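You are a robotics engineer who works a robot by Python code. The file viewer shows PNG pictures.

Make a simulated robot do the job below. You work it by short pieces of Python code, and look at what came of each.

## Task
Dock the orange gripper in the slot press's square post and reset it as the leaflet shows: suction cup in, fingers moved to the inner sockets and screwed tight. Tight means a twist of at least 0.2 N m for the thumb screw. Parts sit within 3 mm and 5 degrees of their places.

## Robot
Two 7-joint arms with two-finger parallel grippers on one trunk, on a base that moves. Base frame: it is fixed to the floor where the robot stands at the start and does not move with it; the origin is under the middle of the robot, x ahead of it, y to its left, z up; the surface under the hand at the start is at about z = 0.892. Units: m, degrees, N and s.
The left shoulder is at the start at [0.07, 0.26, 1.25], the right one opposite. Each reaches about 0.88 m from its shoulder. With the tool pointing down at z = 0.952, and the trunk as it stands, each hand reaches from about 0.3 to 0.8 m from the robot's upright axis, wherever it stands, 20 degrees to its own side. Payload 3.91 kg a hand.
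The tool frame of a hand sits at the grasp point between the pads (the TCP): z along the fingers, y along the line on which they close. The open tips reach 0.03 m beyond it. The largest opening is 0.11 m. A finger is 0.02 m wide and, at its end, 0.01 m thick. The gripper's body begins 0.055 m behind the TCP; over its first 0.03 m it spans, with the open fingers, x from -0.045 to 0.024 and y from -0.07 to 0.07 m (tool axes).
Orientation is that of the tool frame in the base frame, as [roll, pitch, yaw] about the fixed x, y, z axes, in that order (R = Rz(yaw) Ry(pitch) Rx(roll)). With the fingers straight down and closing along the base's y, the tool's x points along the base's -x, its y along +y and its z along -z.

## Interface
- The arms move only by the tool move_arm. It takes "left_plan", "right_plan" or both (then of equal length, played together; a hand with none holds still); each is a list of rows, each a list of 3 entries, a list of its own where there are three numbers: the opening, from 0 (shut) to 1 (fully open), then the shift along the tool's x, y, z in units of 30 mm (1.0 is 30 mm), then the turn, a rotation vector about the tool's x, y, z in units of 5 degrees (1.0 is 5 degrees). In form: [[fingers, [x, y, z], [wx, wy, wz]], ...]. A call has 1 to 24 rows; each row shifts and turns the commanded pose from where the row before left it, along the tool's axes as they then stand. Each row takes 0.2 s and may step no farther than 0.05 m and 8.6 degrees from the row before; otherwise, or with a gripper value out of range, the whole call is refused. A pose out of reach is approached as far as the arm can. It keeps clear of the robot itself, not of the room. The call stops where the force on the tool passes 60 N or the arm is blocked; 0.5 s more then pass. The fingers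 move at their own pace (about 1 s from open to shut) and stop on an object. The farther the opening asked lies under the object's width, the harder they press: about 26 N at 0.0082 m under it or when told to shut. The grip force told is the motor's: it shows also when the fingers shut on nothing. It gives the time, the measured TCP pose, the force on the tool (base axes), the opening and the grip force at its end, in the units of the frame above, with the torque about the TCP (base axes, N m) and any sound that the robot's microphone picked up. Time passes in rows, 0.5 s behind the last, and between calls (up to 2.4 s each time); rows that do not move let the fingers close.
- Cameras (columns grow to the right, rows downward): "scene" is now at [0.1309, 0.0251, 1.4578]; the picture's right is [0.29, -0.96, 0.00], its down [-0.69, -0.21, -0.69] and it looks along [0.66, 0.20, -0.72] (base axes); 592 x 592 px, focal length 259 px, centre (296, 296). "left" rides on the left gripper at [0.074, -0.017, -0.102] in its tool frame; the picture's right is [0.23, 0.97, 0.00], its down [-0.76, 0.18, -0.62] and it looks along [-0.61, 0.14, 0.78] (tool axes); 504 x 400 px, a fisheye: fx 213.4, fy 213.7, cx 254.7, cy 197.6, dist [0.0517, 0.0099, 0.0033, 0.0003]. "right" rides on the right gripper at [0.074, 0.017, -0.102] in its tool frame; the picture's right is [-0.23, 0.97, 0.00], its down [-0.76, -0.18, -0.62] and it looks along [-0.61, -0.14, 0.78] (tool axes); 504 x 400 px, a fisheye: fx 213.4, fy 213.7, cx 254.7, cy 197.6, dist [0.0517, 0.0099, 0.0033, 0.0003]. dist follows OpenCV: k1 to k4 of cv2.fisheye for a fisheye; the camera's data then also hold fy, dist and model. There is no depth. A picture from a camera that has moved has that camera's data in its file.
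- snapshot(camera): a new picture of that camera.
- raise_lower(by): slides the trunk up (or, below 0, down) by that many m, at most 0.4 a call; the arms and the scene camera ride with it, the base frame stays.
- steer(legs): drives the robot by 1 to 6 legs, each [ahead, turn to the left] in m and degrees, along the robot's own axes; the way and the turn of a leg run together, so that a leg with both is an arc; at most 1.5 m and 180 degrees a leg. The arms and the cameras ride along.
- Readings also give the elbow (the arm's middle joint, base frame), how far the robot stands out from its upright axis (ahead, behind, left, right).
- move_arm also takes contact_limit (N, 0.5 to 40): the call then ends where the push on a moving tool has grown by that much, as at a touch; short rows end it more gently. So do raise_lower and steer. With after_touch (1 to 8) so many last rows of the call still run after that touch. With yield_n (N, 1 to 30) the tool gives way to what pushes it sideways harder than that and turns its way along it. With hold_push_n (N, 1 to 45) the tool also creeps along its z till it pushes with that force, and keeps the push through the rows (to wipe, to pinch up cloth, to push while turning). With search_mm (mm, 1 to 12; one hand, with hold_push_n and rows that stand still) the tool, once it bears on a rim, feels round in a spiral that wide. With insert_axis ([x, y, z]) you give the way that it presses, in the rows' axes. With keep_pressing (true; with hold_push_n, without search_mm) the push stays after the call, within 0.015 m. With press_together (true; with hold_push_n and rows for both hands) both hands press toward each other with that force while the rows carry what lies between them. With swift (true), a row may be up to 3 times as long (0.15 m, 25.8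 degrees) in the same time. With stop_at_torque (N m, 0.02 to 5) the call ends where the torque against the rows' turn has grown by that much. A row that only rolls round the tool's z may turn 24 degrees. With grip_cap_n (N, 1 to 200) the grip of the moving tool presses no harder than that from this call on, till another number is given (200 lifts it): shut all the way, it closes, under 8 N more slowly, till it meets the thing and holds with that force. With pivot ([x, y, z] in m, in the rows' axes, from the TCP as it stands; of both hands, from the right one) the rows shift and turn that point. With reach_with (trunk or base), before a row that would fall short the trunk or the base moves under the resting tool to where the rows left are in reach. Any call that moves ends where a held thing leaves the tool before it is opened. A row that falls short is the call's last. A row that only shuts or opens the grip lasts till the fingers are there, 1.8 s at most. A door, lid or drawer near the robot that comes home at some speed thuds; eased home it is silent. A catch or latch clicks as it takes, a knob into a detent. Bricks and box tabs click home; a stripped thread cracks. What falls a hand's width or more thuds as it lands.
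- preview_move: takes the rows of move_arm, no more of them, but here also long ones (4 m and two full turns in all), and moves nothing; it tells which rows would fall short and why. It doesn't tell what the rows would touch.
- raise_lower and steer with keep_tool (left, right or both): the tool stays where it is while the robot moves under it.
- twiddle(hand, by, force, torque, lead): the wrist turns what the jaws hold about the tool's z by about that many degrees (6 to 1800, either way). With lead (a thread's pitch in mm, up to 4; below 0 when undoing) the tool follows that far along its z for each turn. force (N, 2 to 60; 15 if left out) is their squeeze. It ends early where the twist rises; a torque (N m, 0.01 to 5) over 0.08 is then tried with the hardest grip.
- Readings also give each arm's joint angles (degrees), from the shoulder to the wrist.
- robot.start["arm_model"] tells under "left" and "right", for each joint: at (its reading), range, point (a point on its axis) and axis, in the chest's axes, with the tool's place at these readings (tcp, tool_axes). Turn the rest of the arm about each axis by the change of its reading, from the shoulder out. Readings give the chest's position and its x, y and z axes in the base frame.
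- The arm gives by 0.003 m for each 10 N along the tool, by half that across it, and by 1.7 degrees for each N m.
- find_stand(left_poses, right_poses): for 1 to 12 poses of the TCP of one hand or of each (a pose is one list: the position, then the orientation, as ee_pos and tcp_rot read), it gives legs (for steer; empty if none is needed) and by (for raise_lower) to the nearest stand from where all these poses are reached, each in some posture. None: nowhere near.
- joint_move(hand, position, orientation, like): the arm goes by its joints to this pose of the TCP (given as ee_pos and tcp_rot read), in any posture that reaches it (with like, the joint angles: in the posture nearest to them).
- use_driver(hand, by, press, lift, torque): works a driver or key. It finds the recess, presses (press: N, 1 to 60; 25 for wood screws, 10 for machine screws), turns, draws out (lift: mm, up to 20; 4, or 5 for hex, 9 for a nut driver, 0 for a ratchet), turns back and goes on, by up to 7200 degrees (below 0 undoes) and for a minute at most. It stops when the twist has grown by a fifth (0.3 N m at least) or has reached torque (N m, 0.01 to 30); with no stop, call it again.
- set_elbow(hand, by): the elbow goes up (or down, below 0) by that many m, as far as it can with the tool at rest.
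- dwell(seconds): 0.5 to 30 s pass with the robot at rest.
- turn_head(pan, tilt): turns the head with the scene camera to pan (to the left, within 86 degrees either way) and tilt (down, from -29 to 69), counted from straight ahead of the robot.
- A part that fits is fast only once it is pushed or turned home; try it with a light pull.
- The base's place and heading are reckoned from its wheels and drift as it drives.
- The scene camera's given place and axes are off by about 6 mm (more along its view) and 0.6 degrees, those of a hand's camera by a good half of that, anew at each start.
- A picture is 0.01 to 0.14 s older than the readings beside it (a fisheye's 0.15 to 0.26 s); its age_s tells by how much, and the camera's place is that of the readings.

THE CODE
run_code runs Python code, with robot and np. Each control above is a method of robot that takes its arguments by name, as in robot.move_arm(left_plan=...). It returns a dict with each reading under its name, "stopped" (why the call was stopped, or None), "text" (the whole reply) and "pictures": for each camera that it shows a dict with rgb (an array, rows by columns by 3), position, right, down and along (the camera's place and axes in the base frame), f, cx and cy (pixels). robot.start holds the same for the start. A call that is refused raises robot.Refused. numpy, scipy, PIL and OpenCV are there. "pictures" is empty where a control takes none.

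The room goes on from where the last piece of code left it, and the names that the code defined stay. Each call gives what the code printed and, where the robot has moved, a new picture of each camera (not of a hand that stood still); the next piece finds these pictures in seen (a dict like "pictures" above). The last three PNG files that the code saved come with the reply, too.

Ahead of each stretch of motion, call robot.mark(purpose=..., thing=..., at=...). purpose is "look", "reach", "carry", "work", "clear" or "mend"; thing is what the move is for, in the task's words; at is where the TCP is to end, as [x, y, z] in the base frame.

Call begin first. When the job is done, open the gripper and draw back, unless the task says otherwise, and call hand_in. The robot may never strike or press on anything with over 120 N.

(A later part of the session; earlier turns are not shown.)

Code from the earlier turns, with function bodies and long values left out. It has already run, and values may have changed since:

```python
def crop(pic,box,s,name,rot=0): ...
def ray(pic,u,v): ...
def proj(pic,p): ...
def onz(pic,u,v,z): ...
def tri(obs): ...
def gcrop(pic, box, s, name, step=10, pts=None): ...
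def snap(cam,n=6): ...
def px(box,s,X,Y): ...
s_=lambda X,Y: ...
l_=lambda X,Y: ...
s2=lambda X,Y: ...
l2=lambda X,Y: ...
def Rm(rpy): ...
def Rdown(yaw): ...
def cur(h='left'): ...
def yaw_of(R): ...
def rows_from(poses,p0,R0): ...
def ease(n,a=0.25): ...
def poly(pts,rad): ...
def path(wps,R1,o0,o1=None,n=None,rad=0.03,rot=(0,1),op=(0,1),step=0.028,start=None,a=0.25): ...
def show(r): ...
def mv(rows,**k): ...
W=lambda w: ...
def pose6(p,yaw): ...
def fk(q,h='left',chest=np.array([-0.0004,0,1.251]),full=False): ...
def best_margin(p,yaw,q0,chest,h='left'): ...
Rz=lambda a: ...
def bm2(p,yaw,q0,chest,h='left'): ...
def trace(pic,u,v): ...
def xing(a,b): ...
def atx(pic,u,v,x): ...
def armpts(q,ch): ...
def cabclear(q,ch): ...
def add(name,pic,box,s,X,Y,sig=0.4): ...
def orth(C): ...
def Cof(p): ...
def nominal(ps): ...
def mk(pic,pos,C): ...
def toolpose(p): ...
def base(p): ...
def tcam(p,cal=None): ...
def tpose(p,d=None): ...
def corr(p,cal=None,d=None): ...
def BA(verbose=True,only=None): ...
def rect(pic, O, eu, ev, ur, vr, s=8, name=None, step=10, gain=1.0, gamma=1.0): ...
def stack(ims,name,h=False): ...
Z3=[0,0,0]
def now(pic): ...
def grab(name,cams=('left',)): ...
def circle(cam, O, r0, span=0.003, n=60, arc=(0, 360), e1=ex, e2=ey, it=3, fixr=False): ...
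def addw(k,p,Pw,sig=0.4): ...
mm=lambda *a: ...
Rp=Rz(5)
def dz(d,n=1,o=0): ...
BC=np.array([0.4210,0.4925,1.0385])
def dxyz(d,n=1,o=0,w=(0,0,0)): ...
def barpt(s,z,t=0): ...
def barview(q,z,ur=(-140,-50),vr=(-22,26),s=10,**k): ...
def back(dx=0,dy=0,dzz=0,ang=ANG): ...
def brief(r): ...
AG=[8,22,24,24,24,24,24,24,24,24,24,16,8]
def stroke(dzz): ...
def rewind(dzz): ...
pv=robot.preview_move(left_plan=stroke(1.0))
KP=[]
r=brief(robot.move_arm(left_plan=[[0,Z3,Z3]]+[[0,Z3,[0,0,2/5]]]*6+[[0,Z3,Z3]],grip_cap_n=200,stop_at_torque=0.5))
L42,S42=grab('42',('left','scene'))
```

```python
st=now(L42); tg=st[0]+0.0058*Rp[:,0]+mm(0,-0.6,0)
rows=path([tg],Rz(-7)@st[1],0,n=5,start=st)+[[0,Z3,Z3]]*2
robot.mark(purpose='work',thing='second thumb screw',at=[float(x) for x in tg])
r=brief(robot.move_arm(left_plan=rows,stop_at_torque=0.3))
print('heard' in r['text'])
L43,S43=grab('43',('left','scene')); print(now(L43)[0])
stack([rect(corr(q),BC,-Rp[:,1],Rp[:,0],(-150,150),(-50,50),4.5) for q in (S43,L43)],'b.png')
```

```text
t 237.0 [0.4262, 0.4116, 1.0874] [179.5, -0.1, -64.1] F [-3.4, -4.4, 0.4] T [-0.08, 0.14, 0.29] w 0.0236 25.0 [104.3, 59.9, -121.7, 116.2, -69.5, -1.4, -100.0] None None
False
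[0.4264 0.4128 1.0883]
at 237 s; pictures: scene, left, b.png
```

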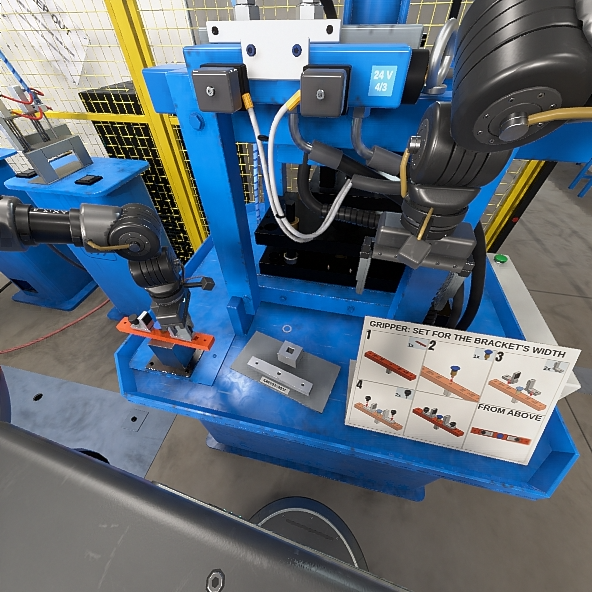

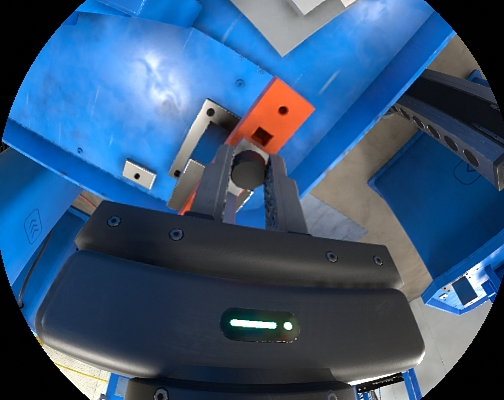

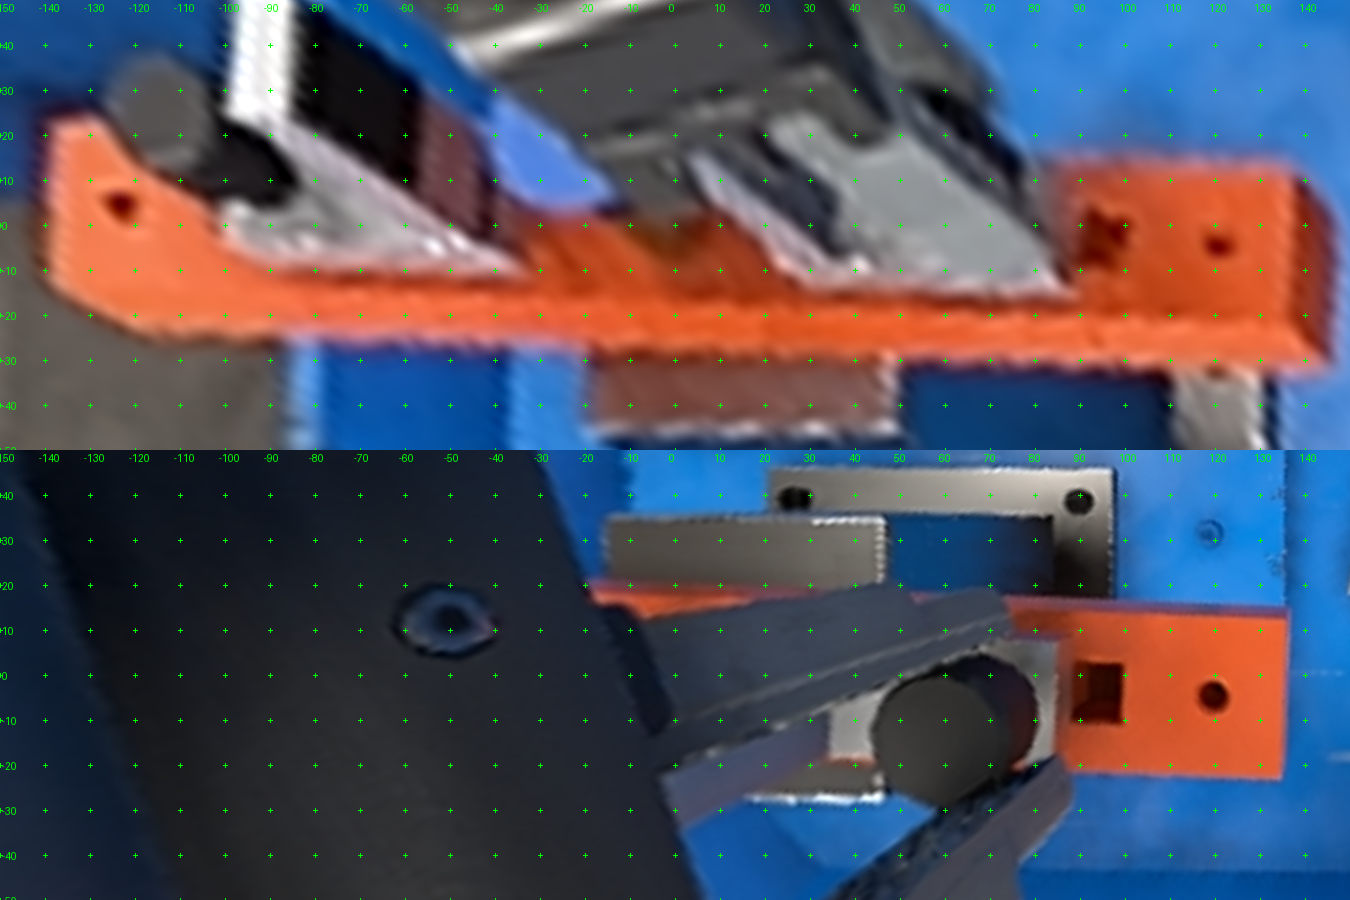

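```python
st=now(L43); tg=st[0]+0.0024*Rp[:,0]+mm(0,-0.7,0)
rows=path([tg],Rz(-1.5)@st[1],0,n=3,start=st)+[[0,Z3,Z3]]
robot.mark(purpose='work',thing='second thumb screw',at=[float(x) for x in tg])
r=brief(robot.move_arm(left_plan=rows,stop_at_torque=0.2)); print('heard' in r['text'])
if r['left_ft_torque'][2]>0.25:
    robot.mark(purpose='clear',thing='second thumb screw',at=[float(x) for x in tg])
    brief(robot.move_arm(left_plan=[[W(0.033),Z3,Z3]]))
L44,S44=grab('44',('left','scene')); print(now(L44)[0])
stack([rect(corr(q),BC,-Rp[:,1],Rp[:,0],(-150,150),(-50,50),4.5) for q in (S44,L44)],'b.png')
```

```text
t 238.0 [0.4283, 0.4113, 1.0891] [179.2, -0.1, -65.2] F [-4.7, -2.3, 0.6] T [-0.05, 0.15, 0.29] w 0.0236 25.2 [104.2, 59.5, -121.6, 115.5, -69.5, -0.8, -101.5] None None
False
t 239.3 [0.4288, 0.4117, 1.0887] [179.3, -0.2, -65.1] F [0.1, 0.9, 0.8] T [0.02, -0.03, -0.02] w 0.0323 0.0 [104.2, 59.7, -121.6, 115.8, -69.5, -1.0, -101.2] None None
[0.4291 0.413  1.089 ]
at 239 s; pictures: scene, left, b.png
```

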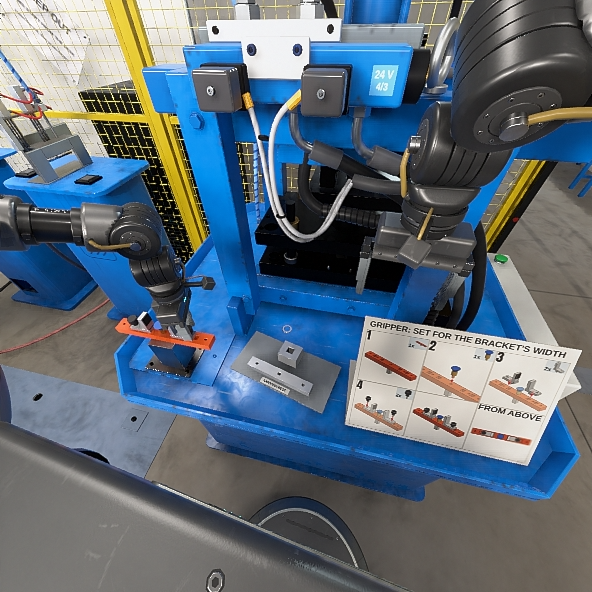

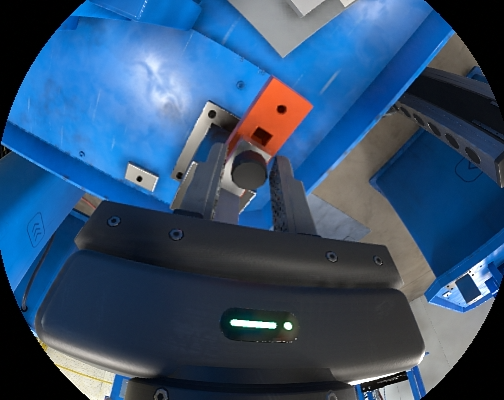

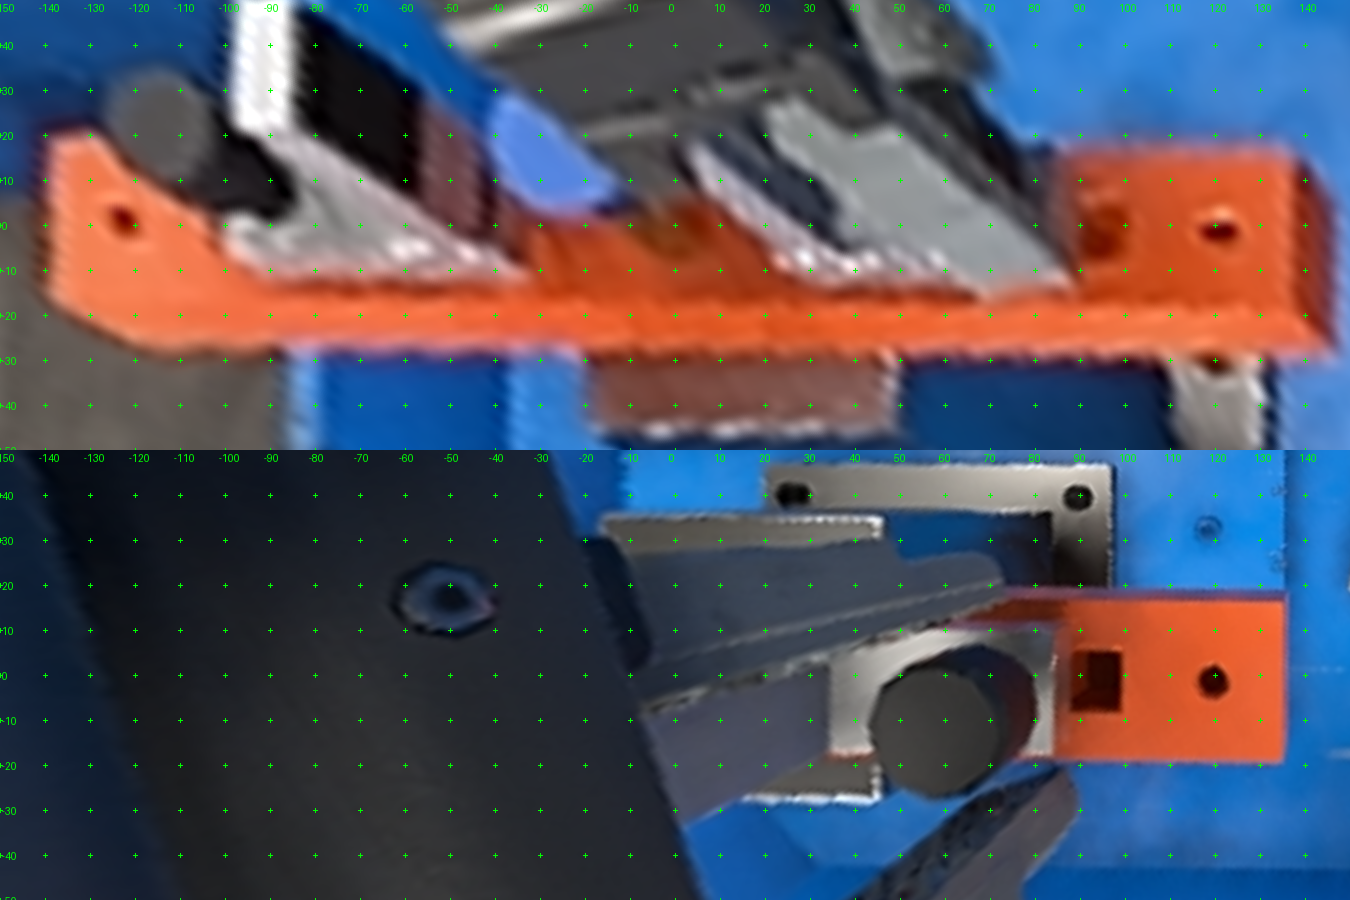

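```python
st=now(L44); p=st[0]
rows=path([p+[0,0,0.07],(0.41,0.45,1.215)],Rdown(175),W(0.033),1.0,n=13,rad=0.025,start=st,rot=(0.3,1),op=(0.35,1))+[[1,Z3,Z3]]
print(max(np.linalg.norm(x[2]) for x in rows)*5)
pv=robot.preview_move(left_plan=rows); print(pv['text'])
if 'every row' in pv['text']:
    robot.mark(purpose='clear',thing='orange gripper',at=[0.41,0.45,1.215])
    mv(rows)
    L45,S45=grab('45',('left','scene'))
    stack([rect(corr(L45),[BC[0],BC[1],z],-Rp[:,1],Rp[:,0],(-150,150),(-45,45),4.5) for z in (1.0205,1.0385,1.0735)],'a.png')
    gcrop(S45,(100,290,230,390),9,'b.png',step=50)
```

```text
8.013412298416862
every row is in reach
t: 242.9
left_ee_pos: [0.4113, 0.4483, 1.2146]
left_tcp_rot: [-179.9, -0.3, -5.8]
left_wrist_force: [-0.1, -0.3, -0.3]
left_ft_torque: [0.01, 0.0, 0.03]
left_width: 0.1103
left_gripper_force: 0.0
left_joint angles: [129.8, 64.8, -127.0, 120.3, -81.7, 13.3, -44.7]
left joints allow a turn about the tool's z of: [120.0, -210.0]
stopped: None
at 243 s; pictures: scene, left, a.png, b.png
```

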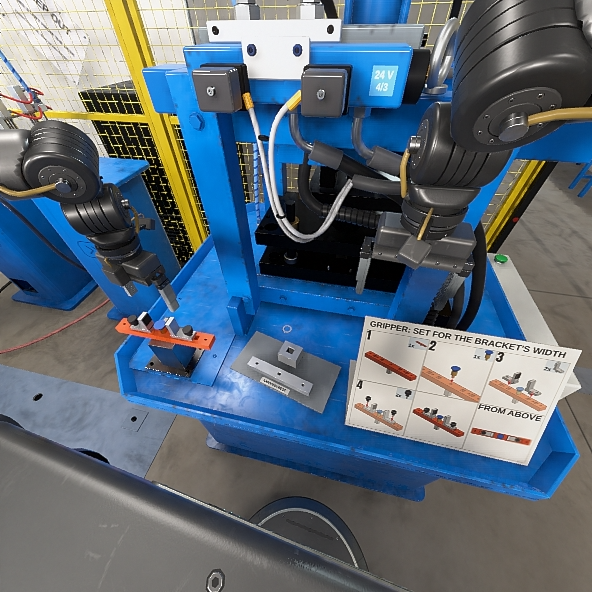

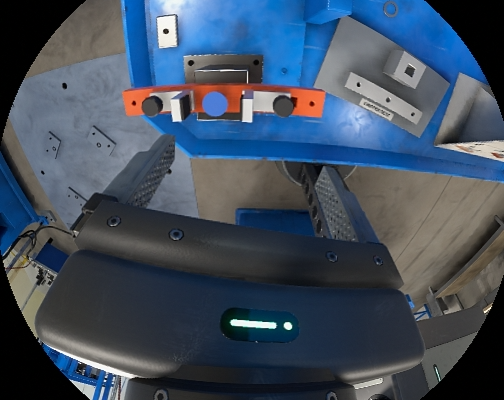

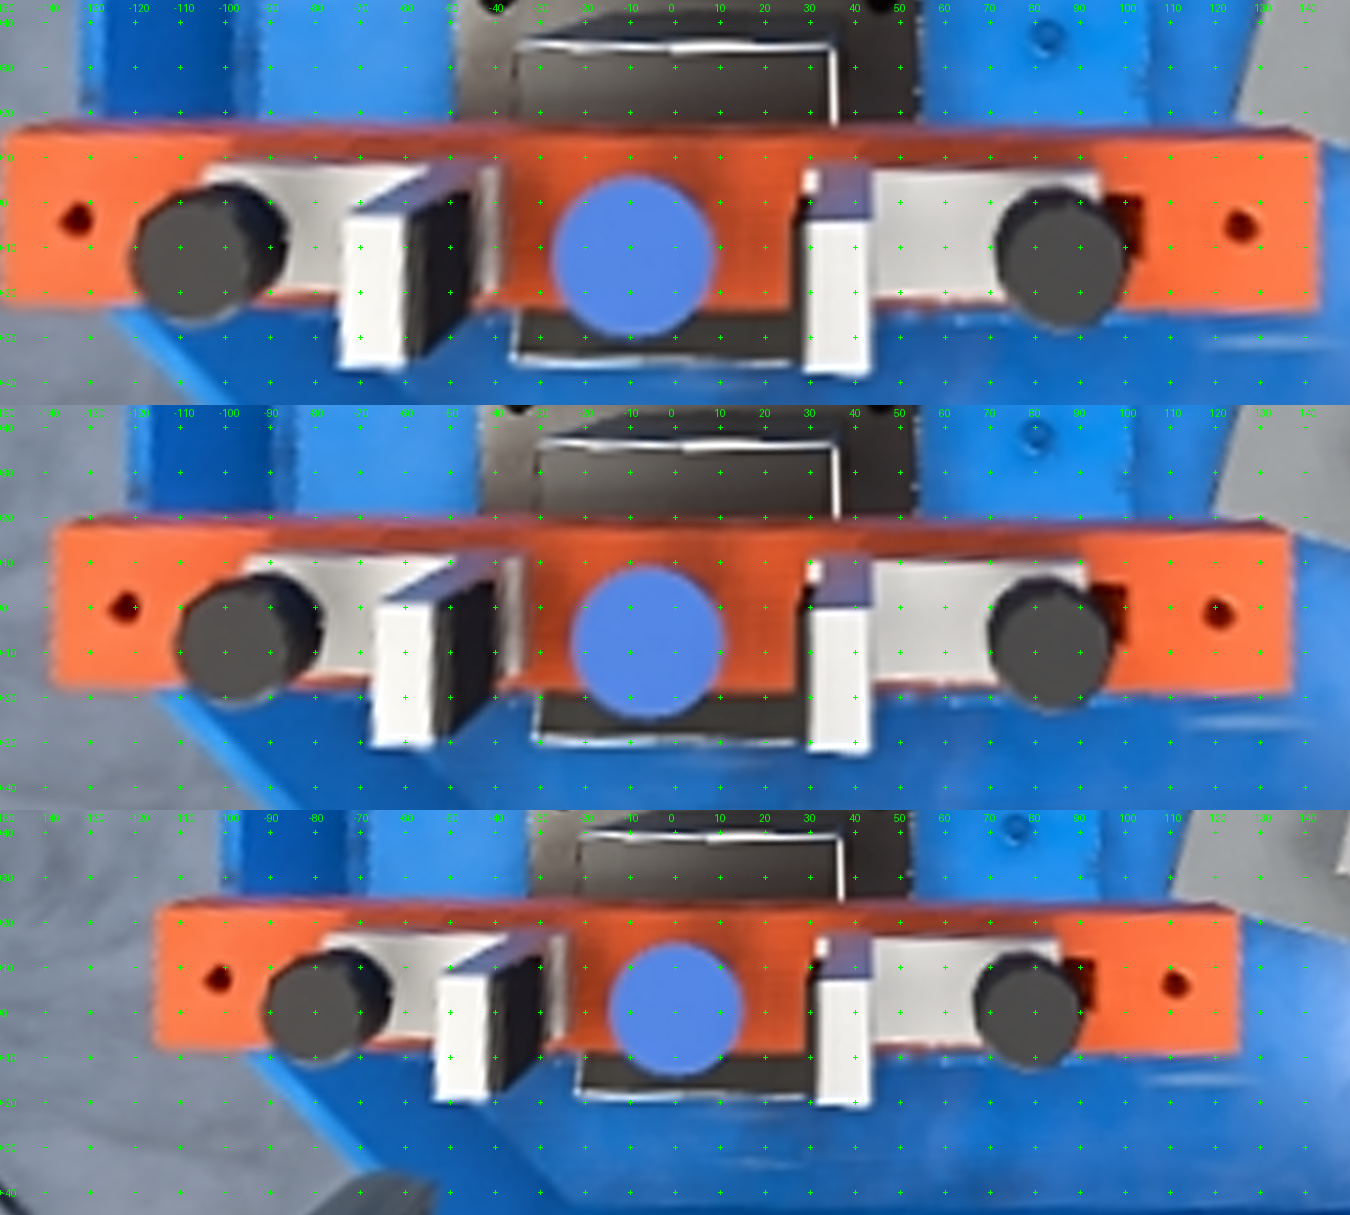

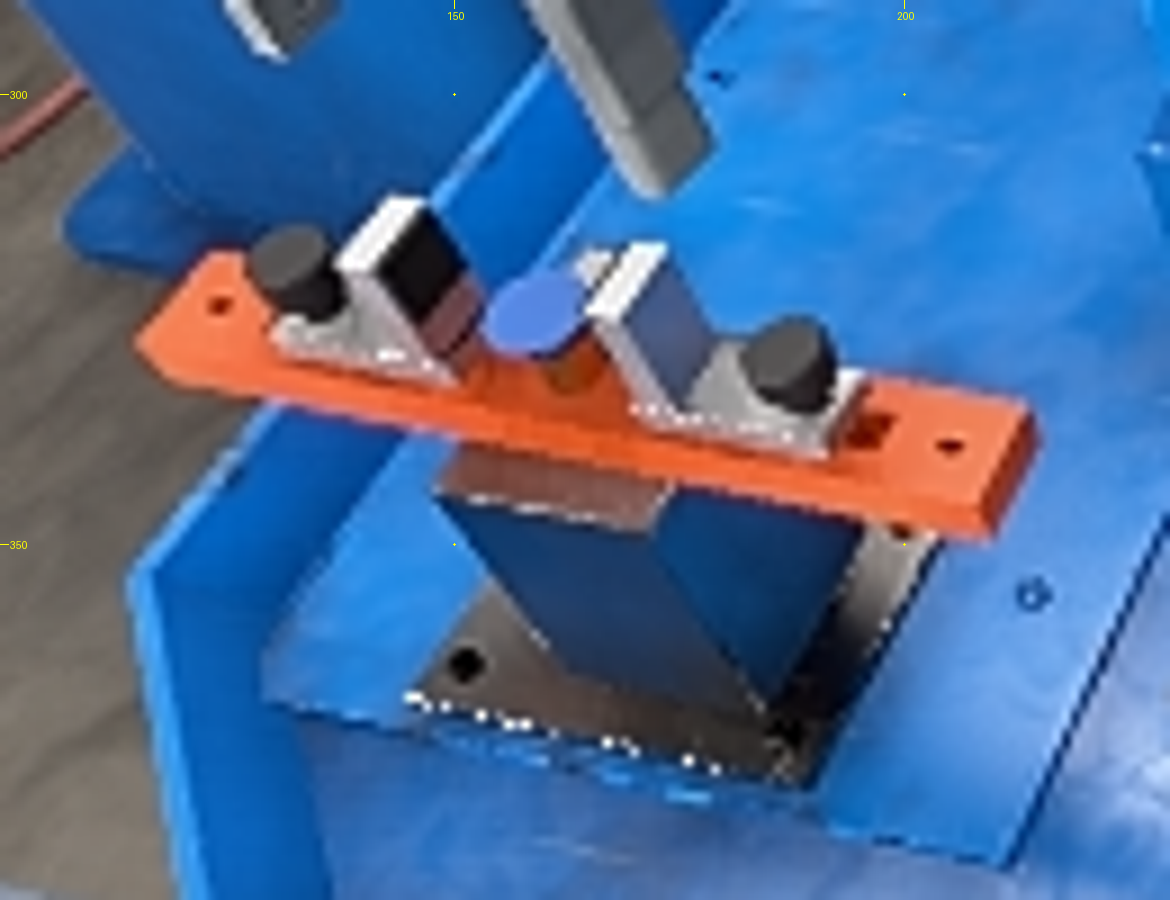

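Request:
hand_in()

```text
Handed in.
```

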